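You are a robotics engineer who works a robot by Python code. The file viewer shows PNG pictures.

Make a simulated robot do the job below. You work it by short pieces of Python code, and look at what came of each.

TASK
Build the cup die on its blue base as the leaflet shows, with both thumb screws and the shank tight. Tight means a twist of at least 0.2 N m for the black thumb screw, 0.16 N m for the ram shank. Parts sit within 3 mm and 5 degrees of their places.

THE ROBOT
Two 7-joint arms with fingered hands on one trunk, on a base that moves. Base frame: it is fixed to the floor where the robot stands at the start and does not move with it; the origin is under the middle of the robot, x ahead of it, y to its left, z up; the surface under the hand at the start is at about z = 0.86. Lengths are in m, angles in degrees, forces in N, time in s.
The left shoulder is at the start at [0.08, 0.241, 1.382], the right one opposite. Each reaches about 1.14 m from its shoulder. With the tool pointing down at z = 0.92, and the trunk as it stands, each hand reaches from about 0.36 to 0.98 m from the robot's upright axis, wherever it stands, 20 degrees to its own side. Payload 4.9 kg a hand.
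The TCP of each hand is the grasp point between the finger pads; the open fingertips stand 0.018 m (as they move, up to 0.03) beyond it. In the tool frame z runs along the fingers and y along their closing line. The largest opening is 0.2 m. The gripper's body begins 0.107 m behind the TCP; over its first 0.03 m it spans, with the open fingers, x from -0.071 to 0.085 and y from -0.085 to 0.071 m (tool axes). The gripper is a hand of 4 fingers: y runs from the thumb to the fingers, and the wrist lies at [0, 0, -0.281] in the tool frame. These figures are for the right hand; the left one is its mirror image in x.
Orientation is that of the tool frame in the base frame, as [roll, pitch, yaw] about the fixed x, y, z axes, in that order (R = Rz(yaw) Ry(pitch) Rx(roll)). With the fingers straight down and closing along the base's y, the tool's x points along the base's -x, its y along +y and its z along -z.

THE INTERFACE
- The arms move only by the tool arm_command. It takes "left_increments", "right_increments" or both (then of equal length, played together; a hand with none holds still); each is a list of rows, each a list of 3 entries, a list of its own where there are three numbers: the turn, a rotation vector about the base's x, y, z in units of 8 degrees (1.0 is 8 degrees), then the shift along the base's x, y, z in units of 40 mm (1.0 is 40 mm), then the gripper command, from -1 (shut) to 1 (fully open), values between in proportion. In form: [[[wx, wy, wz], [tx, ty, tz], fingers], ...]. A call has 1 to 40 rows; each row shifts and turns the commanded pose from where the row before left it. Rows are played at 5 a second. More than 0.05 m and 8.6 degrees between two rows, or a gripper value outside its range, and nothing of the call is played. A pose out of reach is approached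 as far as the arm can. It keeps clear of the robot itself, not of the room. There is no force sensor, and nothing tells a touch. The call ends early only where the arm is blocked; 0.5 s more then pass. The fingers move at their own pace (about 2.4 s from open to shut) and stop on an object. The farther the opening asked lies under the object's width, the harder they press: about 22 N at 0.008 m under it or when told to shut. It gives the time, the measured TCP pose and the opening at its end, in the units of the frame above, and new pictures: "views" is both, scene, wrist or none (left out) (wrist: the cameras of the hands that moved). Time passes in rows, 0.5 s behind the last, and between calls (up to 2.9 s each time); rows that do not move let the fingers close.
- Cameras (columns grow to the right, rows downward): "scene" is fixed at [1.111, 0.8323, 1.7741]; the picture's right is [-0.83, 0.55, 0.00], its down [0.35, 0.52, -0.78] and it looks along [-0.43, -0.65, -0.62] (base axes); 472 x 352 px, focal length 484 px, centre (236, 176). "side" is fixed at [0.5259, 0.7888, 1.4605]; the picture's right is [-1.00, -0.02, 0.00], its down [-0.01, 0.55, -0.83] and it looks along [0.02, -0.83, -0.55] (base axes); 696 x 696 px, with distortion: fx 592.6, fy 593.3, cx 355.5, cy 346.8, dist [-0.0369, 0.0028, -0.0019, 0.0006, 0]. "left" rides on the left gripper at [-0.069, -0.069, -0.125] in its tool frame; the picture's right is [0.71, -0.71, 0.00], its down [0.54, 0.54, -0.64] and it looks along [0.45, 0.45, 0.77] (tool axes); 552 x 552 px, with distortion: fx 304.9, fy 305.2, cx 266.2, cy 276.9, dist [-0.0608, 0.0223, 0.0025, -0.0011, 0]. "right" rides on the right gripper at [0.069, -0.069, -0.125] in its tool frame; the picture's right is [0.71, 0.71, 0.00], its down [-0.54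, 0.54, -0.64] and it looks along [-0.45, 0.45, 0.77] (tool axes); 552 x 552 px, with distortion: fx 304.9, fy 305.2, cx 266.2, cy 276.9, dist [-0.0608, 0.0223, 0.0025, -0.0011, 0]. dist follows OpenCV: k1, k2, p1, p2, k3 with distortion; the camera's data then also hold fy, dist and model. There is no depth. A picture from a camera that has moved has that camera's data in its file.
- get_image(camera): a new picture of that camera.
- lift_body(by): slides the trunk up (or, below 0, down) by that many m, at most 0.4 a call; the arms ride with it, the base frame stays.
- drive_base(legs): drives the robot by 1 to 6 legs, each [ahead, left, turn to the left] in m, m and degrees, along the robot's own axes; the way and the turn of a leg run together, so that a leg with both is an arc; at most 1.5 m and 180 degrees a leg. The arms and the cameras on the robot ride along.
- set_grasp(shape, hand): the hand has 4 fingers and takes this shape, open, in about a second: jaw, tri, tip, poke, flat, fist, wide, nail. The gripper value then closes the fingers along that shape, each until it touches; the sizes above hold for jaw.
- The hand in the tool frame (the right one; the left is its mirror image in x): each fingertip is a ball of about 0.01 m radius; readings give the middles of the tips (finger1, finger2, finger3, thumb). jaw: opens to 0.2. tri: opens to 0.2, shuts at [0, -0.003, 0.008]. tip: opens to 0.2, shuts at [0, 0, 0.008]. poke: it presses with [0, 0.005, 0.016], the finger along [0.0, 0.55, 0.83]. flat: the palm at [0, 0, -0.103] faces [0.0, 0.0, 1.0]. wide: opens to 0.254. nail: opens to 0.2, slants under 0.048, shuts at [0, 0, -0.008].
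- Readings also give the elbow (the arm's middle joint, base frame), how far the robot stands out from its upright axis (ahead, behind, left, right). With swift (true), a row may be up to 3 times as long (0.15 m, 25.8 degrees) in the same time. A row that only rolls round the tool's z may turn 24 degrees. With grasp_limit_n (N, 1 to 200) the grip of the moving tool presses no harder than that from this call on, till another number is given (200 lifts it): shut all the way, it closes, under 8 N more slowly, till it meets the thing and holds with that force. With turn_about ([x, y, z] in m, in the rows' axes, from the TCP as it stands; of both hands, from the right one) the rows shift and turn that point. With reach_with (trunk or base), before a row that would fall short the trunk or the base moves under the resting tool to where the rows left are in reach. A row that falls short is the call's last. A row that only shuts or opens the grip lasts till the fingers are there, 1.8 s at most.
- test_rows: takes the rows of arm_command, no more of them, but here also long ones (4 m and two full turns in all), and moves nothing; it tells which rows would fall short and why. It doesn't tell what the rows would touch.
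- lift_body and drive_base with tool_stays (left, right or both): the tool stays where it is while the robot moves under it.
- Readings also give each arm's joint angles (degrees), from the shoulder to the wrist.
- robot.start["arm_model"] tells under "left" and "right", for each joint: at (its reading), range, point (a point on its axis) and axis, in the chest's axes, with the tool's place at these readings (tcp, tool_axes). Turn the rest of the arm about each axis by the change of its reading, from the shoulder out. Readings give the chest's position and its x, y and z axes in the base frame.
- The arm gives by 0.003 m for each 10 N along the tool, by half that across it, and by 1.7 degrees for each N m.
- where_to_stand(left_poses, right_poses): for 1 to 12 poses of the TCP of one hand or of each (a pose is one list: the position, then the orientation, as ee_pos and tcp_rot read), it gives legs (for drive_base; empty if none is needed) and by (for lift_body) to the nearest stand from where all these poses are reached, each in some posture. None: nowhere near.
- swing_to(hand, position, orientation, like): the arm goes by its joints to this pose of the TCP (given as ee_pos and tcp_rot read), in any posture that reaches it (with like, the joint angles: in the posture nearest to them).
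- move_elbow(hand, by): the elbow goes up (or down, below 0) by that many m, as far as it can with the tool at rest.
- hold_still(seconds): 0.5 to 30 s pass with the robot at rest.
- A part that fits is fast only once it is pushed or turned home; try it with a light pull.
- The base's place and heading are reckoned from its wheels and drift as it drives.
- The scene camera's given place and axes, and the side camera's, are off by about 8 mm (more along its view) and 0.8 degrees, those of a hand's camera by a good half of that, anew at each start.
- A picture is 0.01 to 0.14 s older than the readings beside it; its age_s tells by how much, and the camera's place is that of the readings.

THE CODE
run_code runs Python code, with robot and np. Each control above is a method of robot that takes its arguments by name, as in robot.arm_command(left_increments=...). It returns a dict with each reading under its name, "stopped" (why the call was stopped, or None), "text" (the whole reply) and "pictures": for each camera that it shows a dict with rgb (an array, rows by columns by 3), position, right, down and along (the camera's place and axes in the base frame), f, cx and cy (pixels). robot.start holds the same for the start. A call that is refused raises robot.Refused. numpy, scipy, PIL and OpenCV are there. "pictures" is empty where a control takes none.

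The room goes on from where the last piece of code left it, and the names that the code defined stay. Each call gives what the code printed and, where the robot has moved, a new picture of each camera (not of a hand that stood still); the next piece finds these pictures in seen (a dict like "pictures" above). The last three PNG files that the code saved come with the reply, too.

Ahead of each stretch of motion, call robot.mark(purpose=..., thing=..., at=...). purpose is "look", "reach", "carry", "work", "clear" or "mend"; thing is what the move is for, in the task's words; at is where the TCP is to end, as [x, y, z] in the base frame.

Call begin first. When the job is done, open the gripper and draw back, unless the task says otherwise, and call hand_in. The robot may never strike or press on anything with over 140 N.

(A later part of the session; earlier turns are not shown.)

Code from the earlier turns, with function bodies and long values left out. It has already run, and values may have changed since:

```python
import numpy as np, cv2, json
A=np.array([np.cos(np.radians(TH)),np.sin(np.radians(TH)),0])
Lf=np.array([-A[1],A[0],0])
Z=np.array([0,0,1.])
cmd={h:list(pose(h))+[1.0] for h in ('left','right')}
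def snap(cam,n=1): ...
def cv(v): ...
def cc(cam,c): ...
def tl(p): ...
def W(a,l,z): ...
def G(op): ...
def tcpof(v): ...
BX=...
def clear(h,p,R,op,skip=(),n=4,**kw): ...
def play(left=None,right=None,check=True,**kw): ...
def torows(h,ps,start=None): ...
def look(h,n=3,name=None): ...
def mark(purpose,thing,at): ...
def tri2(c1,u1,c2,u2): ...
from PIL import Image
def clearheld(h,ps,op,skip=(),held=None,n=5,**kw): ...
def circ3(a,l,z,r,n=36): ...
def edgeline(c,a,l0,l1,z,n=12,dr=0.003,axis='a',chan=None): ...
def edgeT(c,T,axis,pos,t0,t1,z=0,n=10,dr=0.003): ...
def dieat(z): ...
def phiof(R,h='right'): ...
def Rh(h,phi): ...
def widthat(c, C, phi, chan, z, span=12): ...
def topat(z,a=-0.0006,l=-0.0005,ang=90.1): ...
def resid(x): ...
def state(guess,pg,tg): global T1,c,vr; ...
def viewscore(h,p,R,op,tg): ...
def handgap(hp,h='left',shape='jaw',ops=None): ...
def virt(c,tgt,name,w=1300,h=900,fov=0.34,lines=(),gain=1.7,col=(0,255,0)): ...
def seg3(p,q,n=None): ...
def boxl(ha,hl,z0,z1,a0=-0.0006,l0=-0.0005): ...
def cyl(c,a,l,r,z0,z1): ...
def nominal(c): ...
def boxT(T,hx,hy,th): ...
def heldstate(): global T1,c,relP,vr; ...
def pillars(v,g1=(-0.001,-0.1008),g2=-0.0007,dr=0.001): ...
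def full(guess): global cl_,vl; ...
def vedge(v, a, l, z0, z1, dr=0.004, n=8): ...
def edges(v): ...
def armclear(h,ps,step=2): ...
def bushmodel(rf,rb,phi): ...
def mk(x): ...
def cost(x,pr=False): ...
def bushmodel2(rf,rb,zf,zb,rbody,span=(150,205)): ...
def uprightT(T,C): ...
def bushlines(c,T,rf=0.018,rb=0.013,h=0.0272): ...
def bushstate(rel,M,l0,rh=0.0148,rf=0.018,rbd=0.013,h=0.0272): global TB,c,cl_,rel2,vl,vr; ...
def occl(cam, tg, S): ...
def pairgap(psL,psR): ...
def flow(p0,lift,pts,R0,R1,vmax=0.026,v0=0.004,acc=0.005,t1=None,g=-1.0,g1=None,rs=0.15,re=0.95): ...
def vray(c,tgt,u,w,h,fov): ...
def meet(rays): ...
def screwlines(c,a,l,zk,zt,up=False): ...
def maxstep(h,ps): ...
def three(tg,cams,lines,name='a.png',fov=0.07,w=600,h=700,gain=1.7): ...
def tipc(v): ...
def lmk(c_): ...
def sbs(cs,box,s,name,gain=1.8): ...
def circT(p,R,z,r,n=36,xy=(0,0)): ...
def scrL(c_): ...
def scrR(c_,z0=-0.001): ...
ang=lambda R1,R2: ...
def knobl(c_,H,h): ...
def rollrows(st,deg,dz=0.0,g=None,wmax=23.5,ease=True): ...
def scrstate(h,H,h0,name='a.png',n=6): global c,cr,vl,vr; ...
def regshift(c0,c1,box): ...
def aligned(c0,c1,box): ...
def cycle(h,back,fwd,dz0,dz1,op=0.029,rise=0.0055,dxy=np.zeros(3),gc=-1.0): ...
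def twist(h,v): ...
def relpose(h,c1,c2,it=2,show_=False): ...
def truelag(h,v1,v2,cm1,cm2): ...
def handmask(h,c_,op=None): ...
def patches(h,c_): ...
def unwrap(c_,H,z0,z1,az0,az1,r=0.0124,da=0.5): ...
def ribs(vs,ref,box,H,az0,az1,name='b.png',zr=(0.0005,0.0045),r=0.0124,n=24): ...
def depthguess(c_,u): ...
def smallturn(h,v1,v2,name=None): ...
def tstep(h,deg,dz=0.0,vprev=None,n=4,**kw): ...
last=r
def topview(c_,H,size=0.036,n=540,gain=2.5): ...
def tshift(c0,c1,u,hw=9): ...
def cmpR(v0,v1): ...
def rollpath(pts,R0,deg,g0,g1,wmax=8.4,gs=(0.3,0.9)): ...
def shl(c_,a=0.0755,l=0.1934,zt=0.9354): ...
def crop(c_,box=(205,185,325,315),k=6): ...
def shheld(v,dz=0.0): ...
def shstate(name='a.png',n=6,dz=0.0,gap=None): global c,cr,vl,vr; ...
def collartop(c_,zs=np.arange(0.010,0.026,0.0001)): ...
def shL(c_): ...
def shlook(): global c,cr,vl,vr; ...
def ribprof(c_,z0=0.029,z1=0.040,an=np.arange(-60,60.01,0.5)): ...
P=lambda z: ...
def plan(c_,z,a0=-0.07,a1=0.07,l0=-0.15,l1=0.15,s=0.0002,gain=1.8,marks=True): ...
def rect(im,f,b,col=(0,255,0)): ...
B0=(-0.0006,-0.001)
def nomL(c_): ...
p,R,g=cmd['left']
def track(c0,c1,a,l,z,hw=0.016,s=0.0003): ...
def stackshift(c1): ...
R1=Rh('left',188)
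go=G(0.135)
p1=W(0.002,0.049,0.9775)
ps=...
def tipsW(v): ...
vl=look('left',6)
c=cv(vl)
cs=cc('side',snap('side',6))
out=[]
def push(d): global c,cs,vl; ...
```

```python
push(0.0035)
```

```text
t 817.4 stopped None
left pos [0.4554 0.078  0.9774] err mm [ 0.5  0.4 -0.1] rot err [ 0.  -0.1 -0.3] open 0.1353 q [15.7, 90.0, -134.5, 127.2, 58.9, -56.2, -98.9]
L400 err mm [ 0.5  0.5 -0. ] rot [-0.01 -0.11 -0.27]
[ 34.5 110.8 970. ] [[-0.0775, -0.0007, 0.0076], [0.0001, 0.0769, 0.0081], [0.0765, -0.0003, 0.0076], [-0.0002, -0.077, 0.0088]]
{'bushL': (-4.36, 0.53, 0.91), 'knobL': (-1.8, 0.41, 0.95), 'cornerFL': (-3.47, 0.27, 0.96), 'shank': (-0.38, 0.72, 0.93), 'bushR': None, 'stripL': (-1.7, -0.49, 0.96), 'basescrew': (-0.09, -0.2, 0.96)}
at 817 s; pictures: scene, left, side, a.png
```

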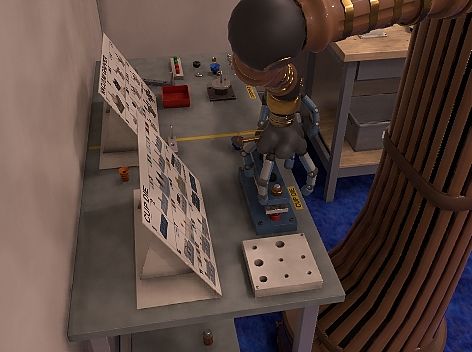

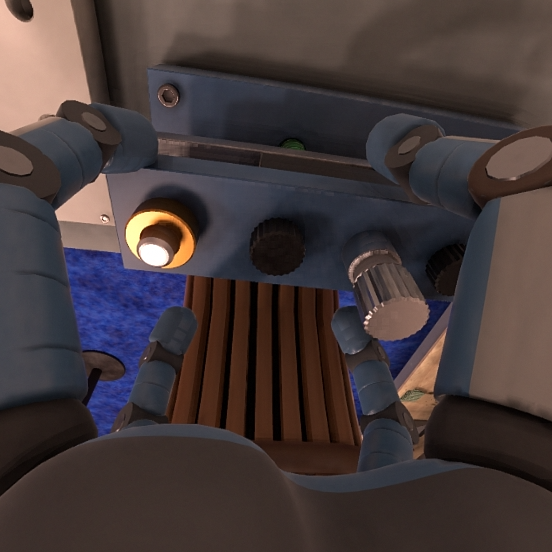

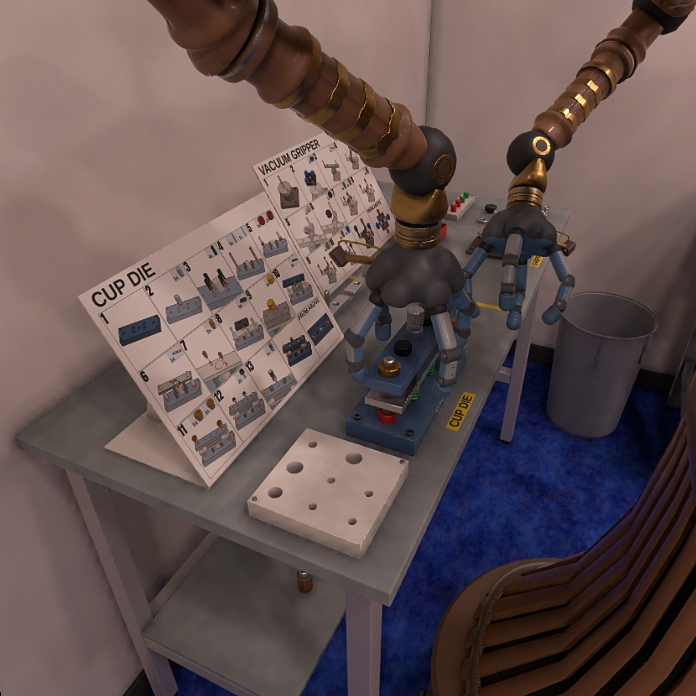

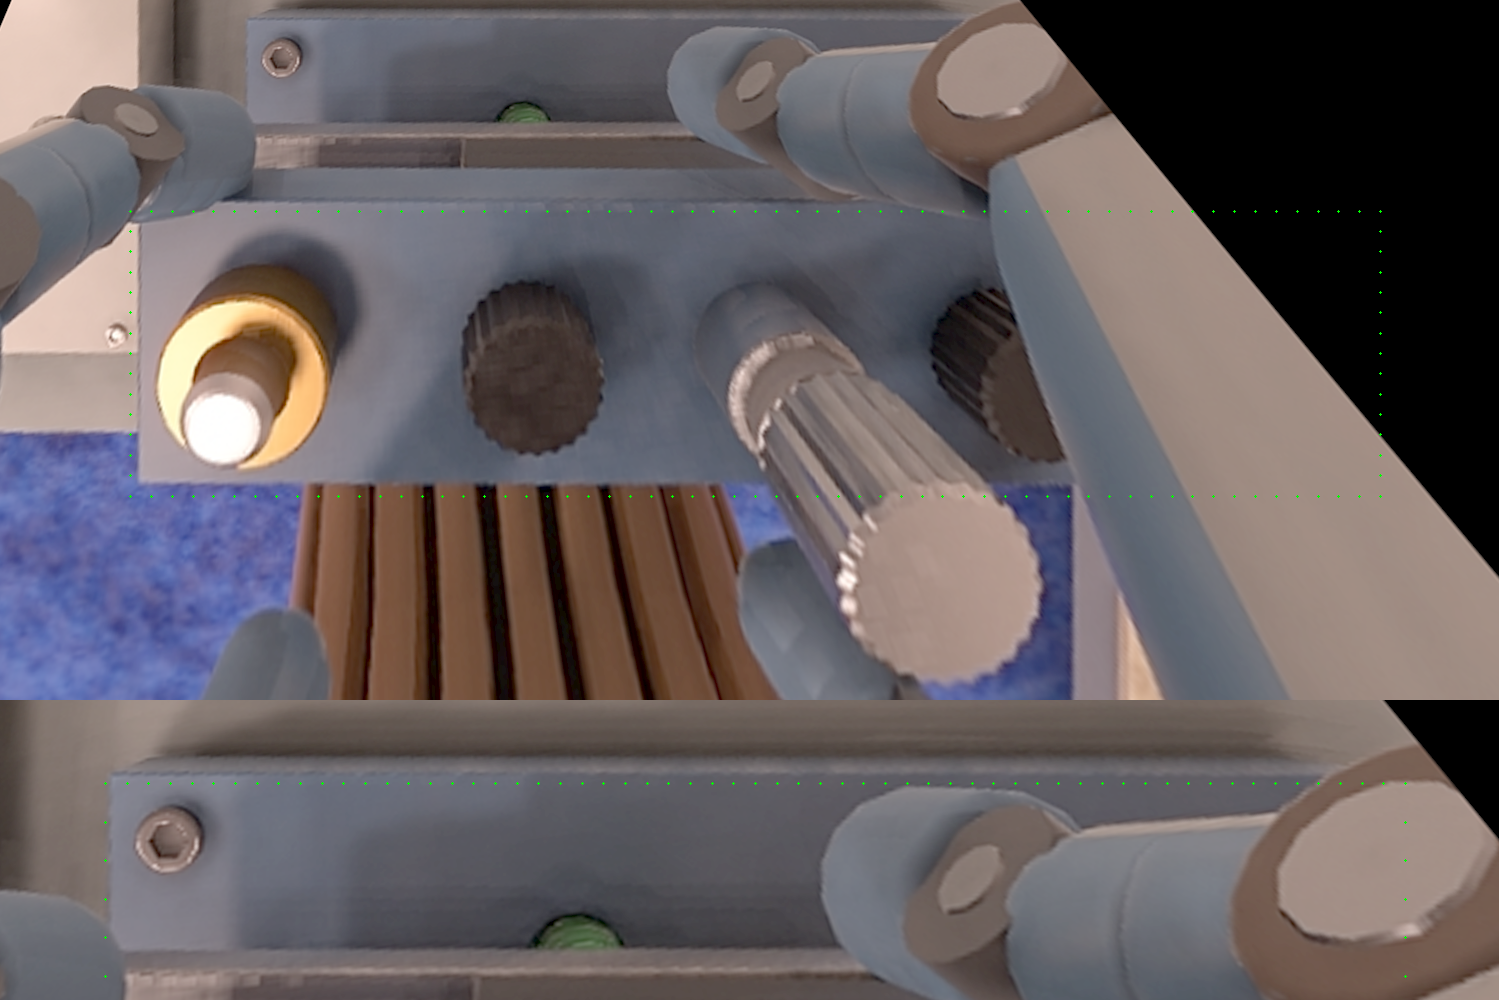

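```python
p,R,g=cmd['left']; p1=W(-0.04,0.10,1.13)
pre=[(p+A*0.003,R,g),(p+A*0.008+Z*0.002,R,g),(p+A*0.011+Z*0.008,R,g)]
q=pre[-1][0]
ps=pre+flow(q,0.03,[q+Z*0.085+Lf*0.004,p1],R,R,vmax=0.03,v0=0.012,acc=0.007,g=g,g1=g)
print(len(ps),maxstep('left',ps),clearheld('left',ps[2:],0.135,skip=('topp','die')),handgap(ps),clear('left',p1,R,0.135))
mark('clear','top plate',p1)
r=play(left=ps+[ps[-1]])
vl=look('left',8); c=cv(vl); vF2=vl; cs=cc('side',snap('side',10)); stackshift(cs); vr=look('right',8); cr=cv(vr); print(ribprof(cr)[2:])
out=[]
for c_ in (cs,c):
    im,f=plan(c_,0.9785); rect(im,f,B0+(0.0285,0.125)); out.append(im)
Image.fromarray(np.vstack(out)).save('a.png')
Image.fromarray(virt(cs,W(0,0.02,0.95),None,w=1100,h=1100,fov=0.24,lines=nomL(cs),gain=1.9)[0]).save('b.png')
Image.fromarray(virt(cr,W(0,0.0,0.95),None,w=1500,h=1000,fov=0.24,gain=2.2)[0]).save('c.png')
```

```text
12 (np.float64(27.2), np.float64(0.0)) [(16.2, 'B2s'), (23.2, 'pL'), (27.1, 'shank'), (30.8, 'strip'), (37.1, 'kR')] 72.2 [(96.2, 'shank'), (121.0, 'pL'), (121.4, 'kL'), (127.3, 'B2s')]
t 820.5 stopped None
left pos [0.4523 0.1354 1.1297] err mm [ 0.4  0.4 -0.3] rot err [-0.1 -0.  -0.1] open 0.1348 q [26.6, 106.2, -122.6, 144.8, 71.7, -58.3, -101.3]
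L401 err mm [0.3 0.3 0.2] rot [-0.08 -0.06 -0.11]
{'bushL': (-3.77, 0.53, 0.95), 'knobL': (-1.79, 0.46, 0.97), 'cornerFL': (-3.12, 0.12, 0.95), 'shank': (-0.38, 0.79, 0.95), 'bushR': (0.42, 1.44, 0.83), 'stripL': (-1.42, -0.55, 0.97), 'basescrew': (-0.07, -0.21, 0.96)}
R402 err mm [-0.7  0.7 -1. ] rot [ 0.07 -0.02  0.03]
(np.float64(-0.05), 2.7, np.float64(2.41))
at 820 s; pictures: scene, left, side, a.png, b.png, c.png
```

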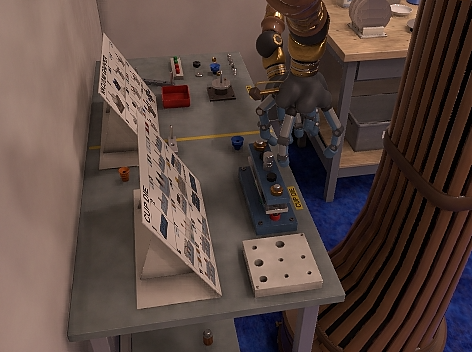

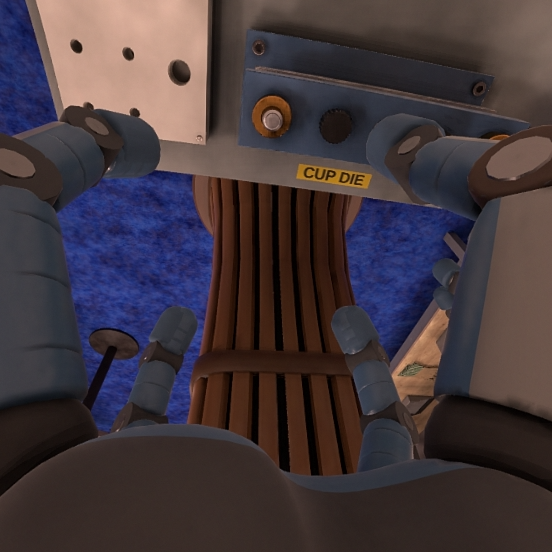

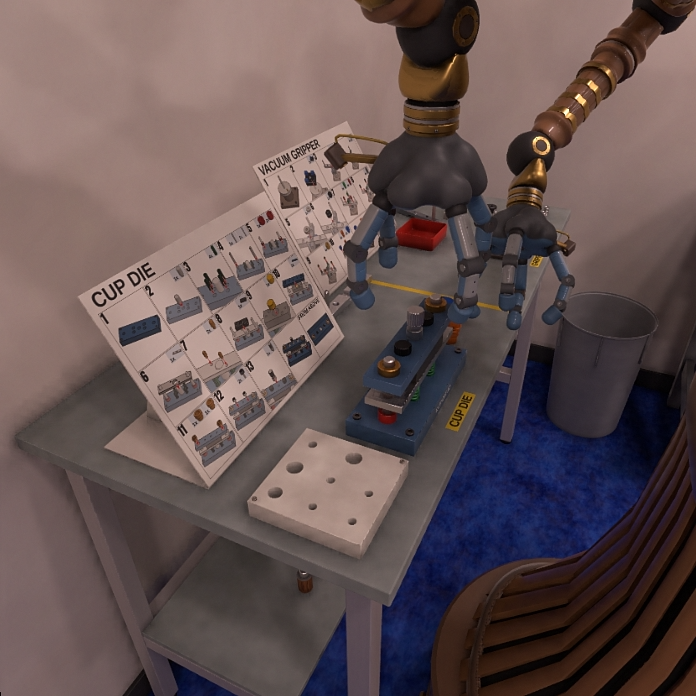

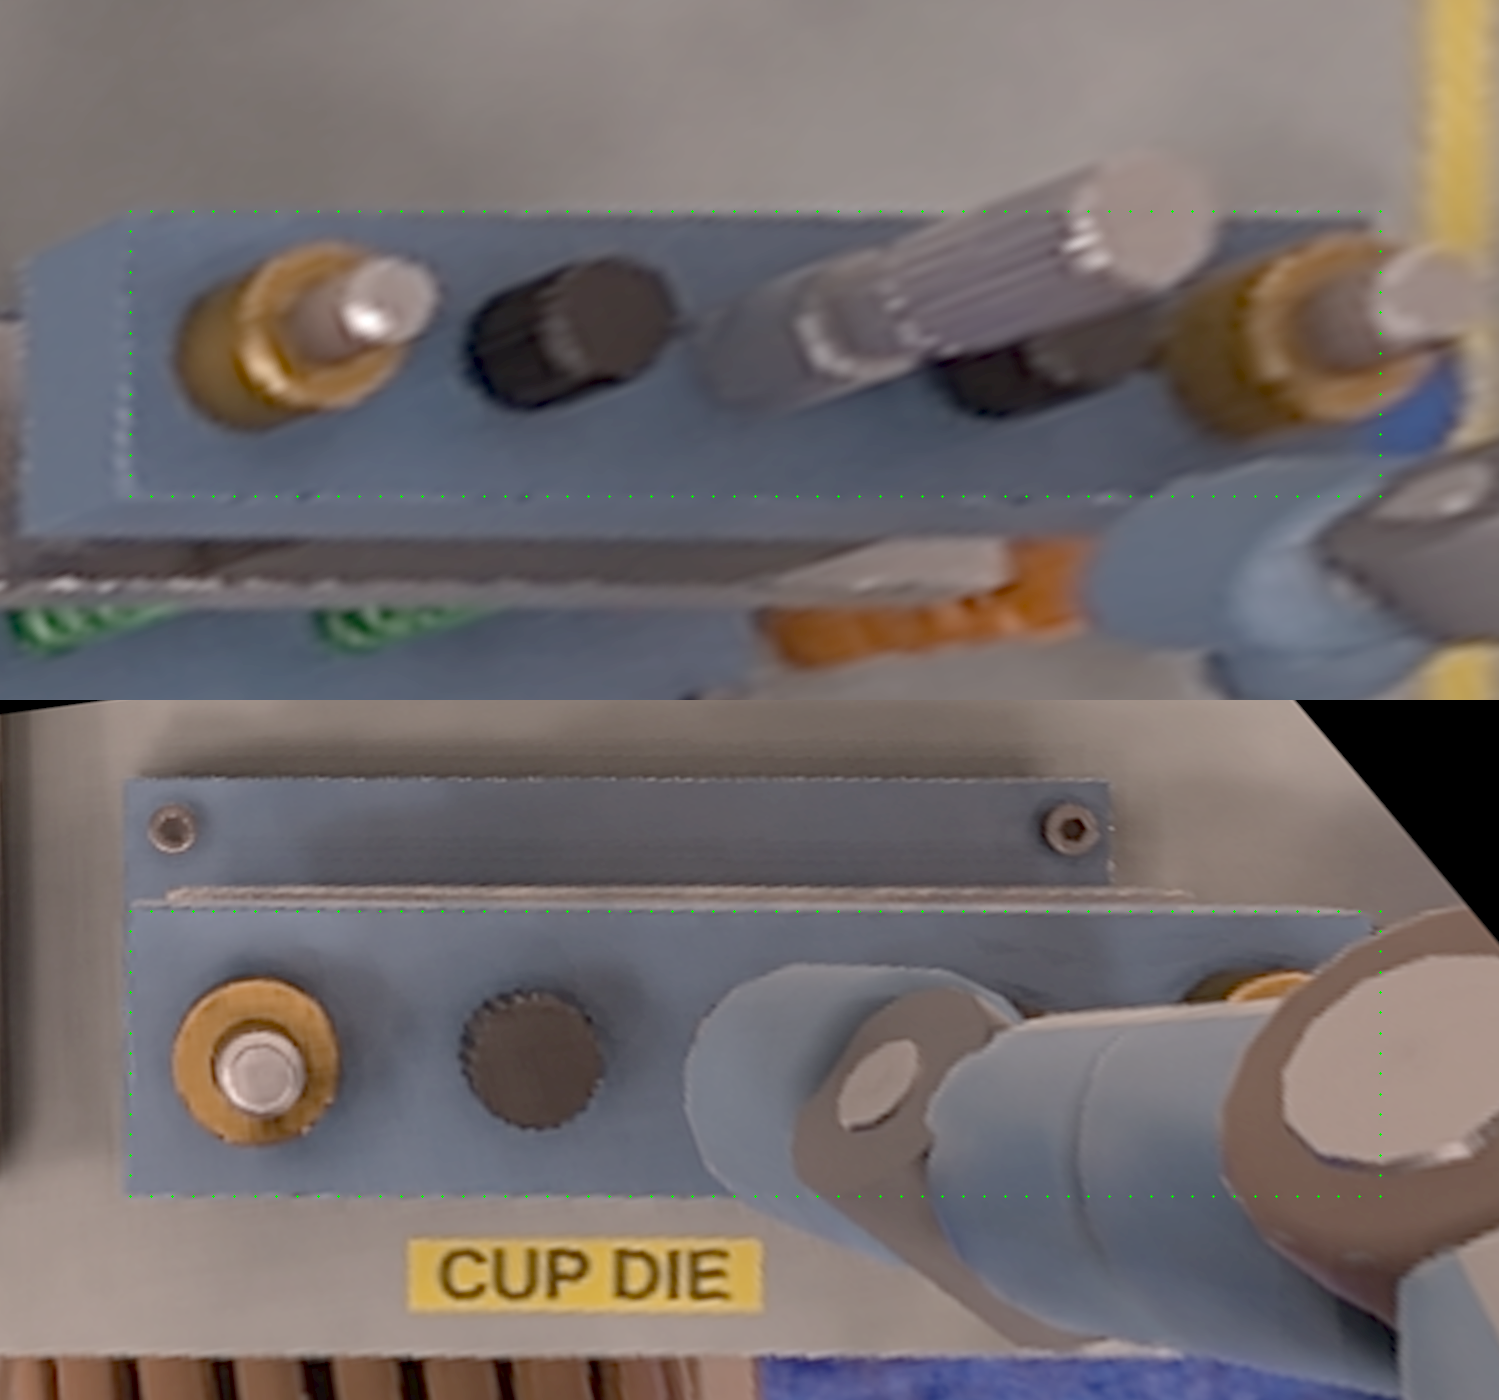

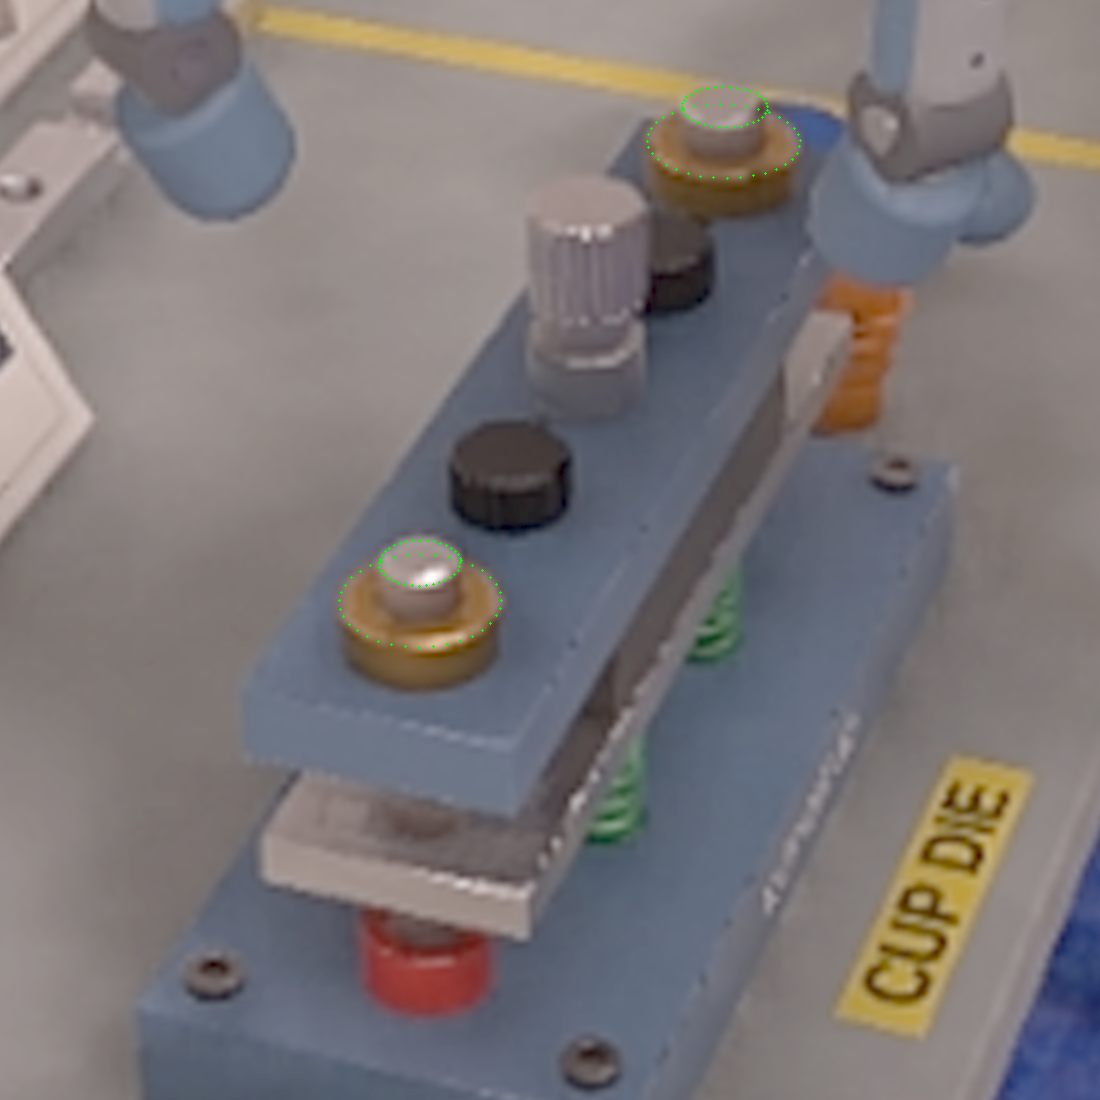

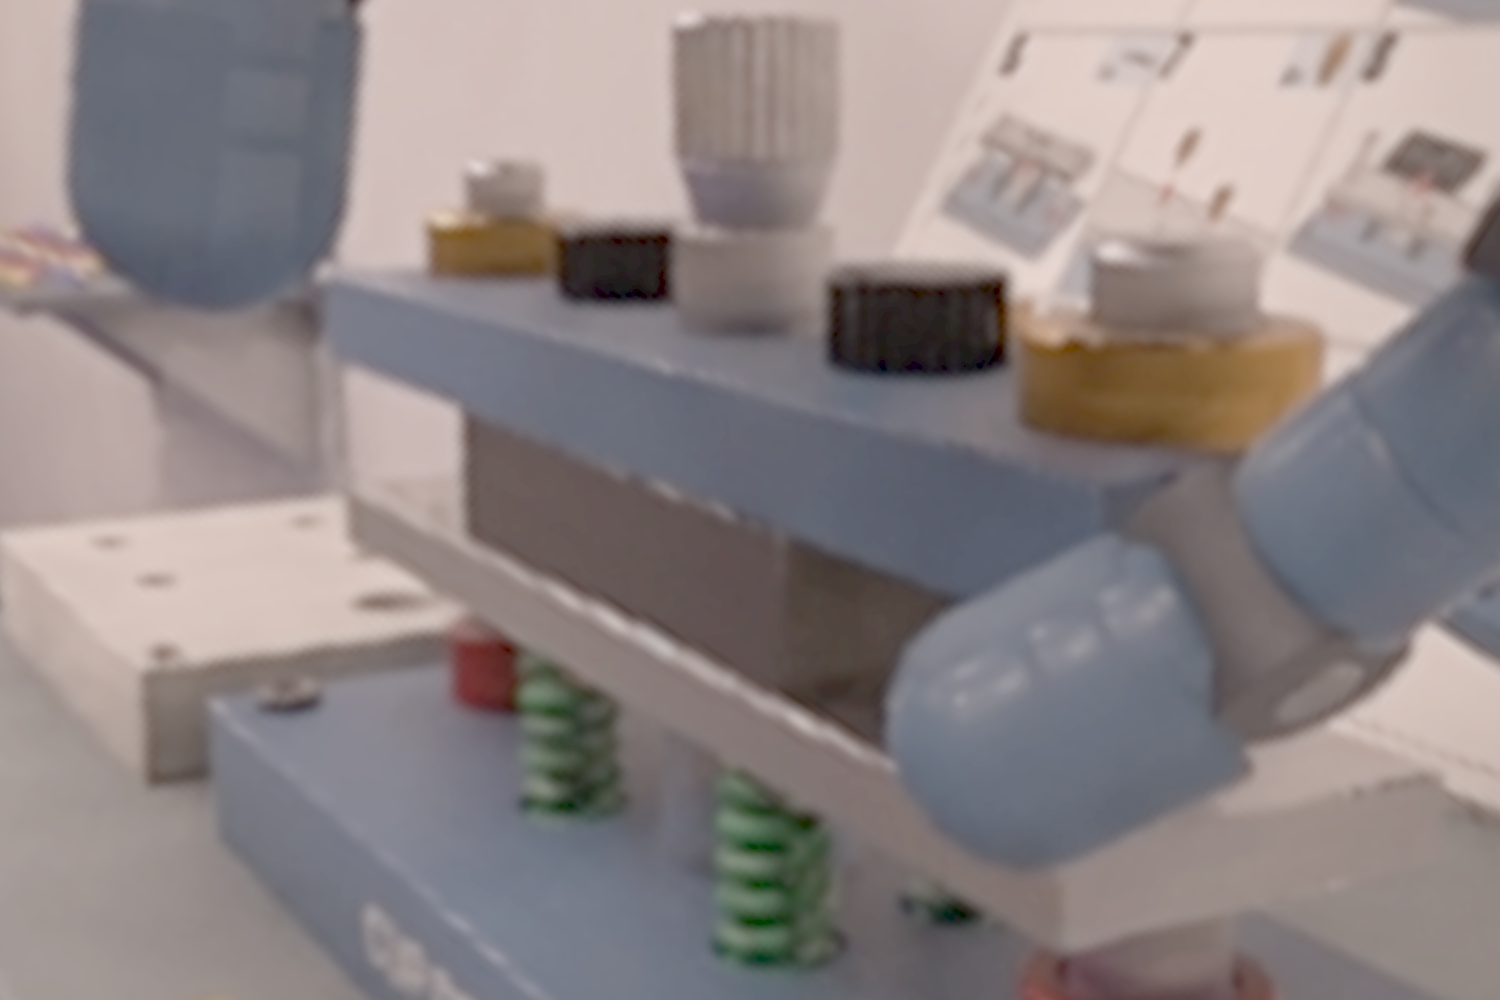

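```python
BX['topp']=(-0.0006,-0.001,0.0285,0.125,0,0.9587,0.9788)
p,R,g=cmd['right']; print(tl(p),clear('right',p,R,0.1))
p1=W(-0.13,-0.23,1.07)
ps=flow(p,0,[p*0.5+p1*0.5,p1],R,R,vmax=0.03,v0=0.008,acc=0.007,g=g,g1=g)
print(len(ps),maxstep('right',ps),clearheld('right',ps,0.1),clear('right',p1,R,0.1),handgap(ps,'right'))
t=robot.test_rows(right_increments=torows('right',ps)); print(t['text'][:300])
if 'every row is in reach' in t['text']:
    mark('clear','cup die',p1)
    r=play(right=ps+[ps[-1]])
    cs=cc('side',snap('side',10)); stackshift(cs); vr=look('right',8); cr=cv(vr)
    Image.fromarray(virt(cs,W(0.03,-0.05,0.92),None,w=1400,h=1100,fov=0.6,gain=1.8)[0]).save('a.png')
    Image.fromarray(np.clip(cr['rgb'][::-1,::-1]*1.6,0,255).astype(np.uint8)).resize((1104,1104),Image.BICUBIC).save('b.png')
```

```text
[-0.114 -0.157  0.972] [(23.0, 'topp'), (34.6, 'strip'), (44.6, 'B1s'), (51.6, 'pR')]
8 (np.float64(25.3), np.float64(0.0)) [(24.7, 'topp'), (37.6, 'strip'), (46.0, 'B1s'), (53.3, 'pR'), (57.1, 'table')] [(119.3, 'topp'), (128.8, 'B1s'), (131.8, 'pR'), (153.6, 'or2')] 153.3
every row is in reach
right fingertips at the last pose, as now bent (base frame): [[0.179, -0.1, 1.07], [0.255, -0.081, 1.105], [0.29, -0.141, 1.057], [0.217, -0.159, 1.022]]
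t 822.9 stopped None
right pos [ 0.2344 -0.1257  1.0684] err mm [ 1.2  2.2 -1.6] rot err [ 0.1  0.  -0. ] open 0.0985 q [97.2, 90.5, -140.5, 138.7, 101.4, -37.3, -73.5]
{'bushL': (-3.8, 0.53, 0.95), 'knobL': (-1.74, 0.55, 0.97), 'cornerFL': (-3.14, 0.07, 0.95), 'shank': (-0.49, 0.97, 0.94), 'bushR': (0.25, 1.46, 0.82), 'stripL': (-1.41, -0.32, 0.98), 'basescrew': (-0.02, 0.0, 1.0)}
R403 err mm [-0.4  2.3 -2.2] rot [ 0.07  0.02 -0.  ]
at 823 s; pictures: scene, right, side, a.png, b.png
```

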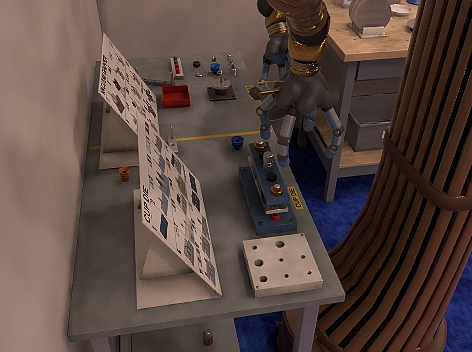

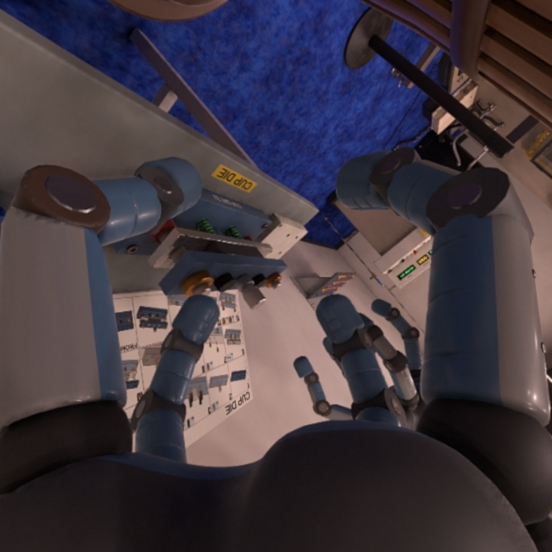

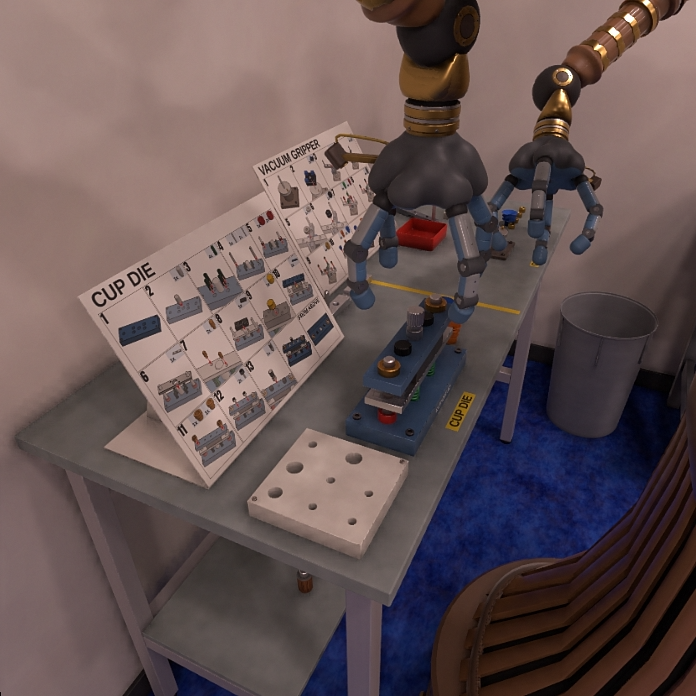

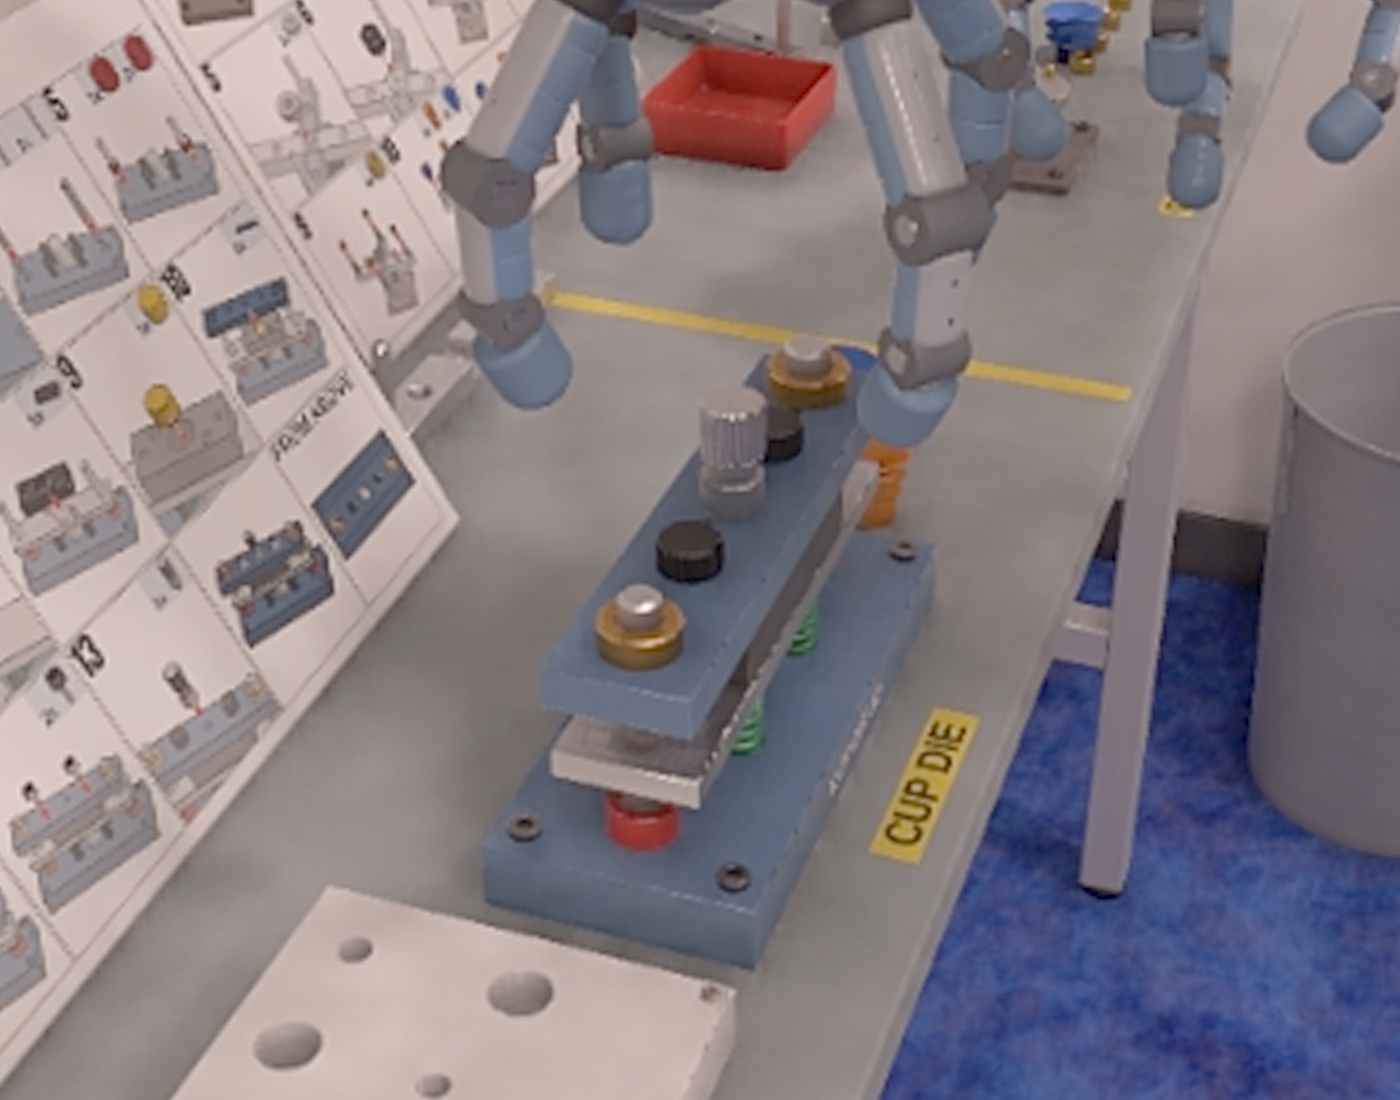

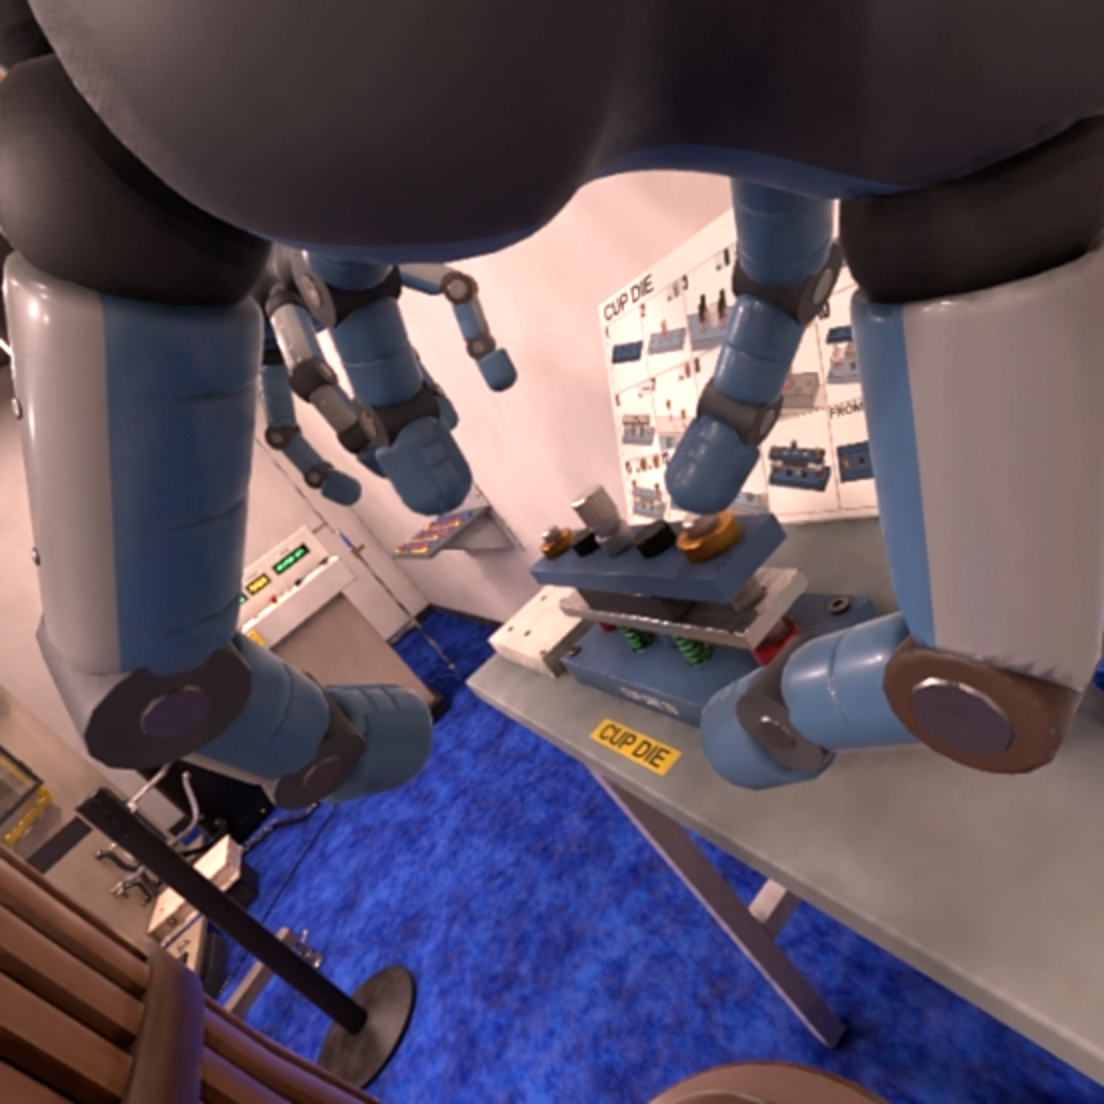

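```python
rows=[]
for nm,box,k in (('scene',(50,30,350,352),2.4),('side',(0,110,696,696),1.03)):
    a=robot.start['pictures'][nm]['rgb'] if nm in robot.start['pictures'] else None
    b=snap(nm,4)['rgb']
    if a is None: print('no start picture',nm); continue
    f=lambda im:np.array(Image.fromarray(np.clip(im[box[1]:box[3],box[0]:box[2]]*1.5,0,255).astype(np.uint8)).resize((int((box[2]-box[0])*k),int((box[3]-box[1])*k)),Image.BICUBIC))
    Image.fromarray(np.hstack([f(a),f(b)])).save(nm+'_cmp.png')
```

```text
at 823 s; pictures: scene_cmp.png, side_cmp.png
```

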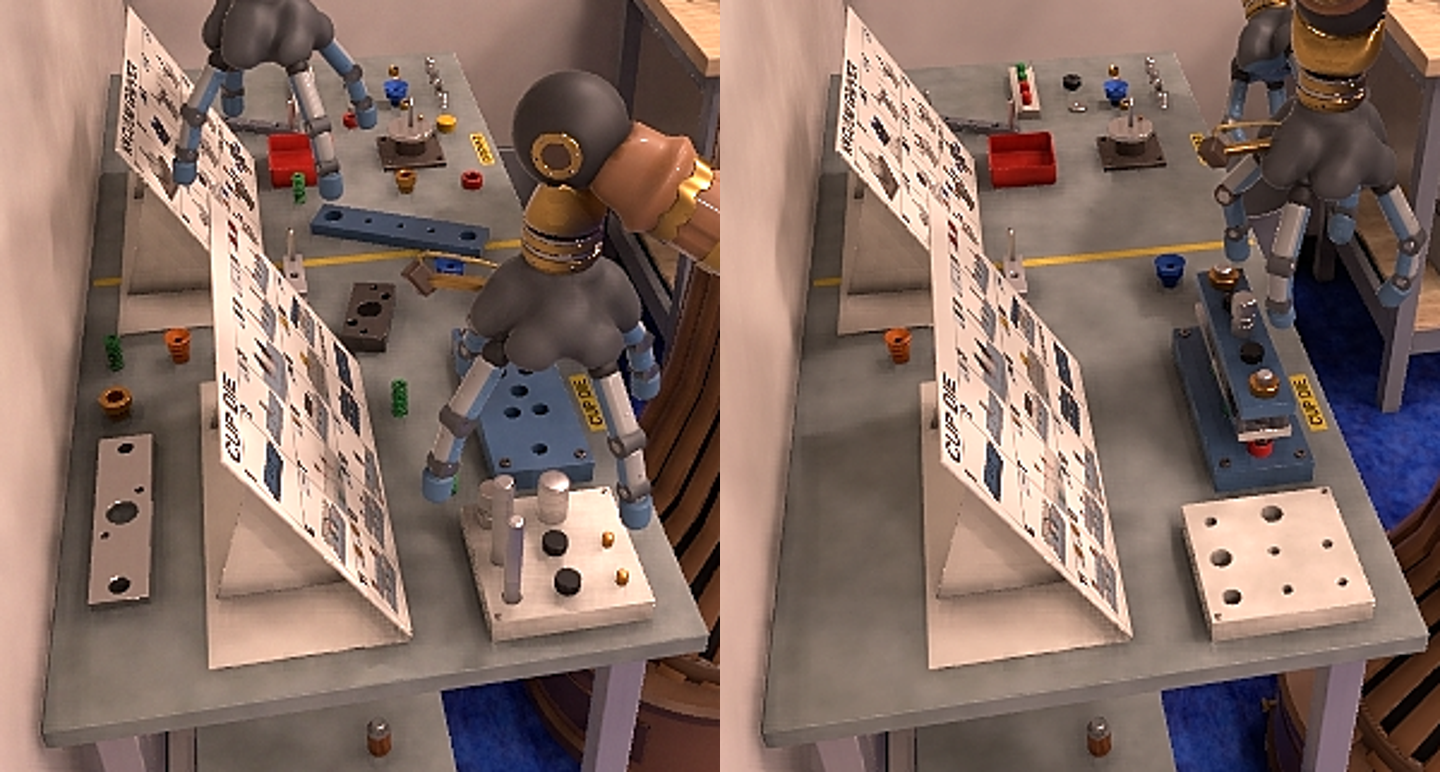

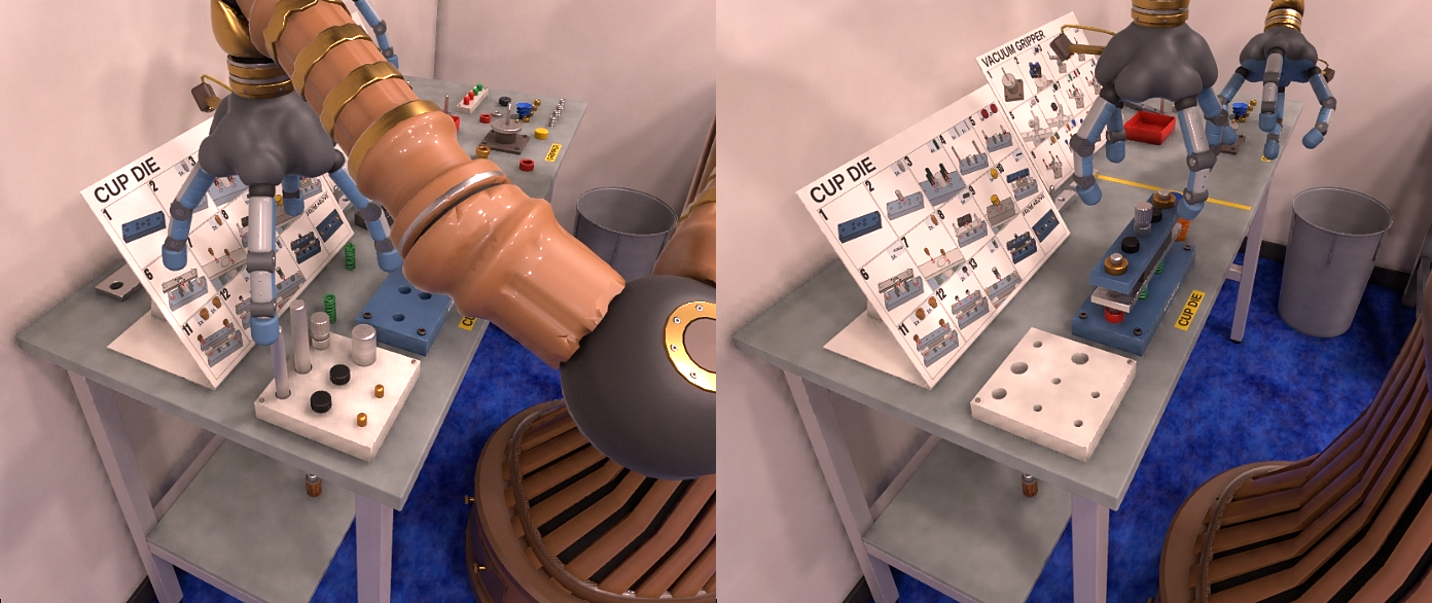

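Request:
hand_in()

```text
Handed in.
```

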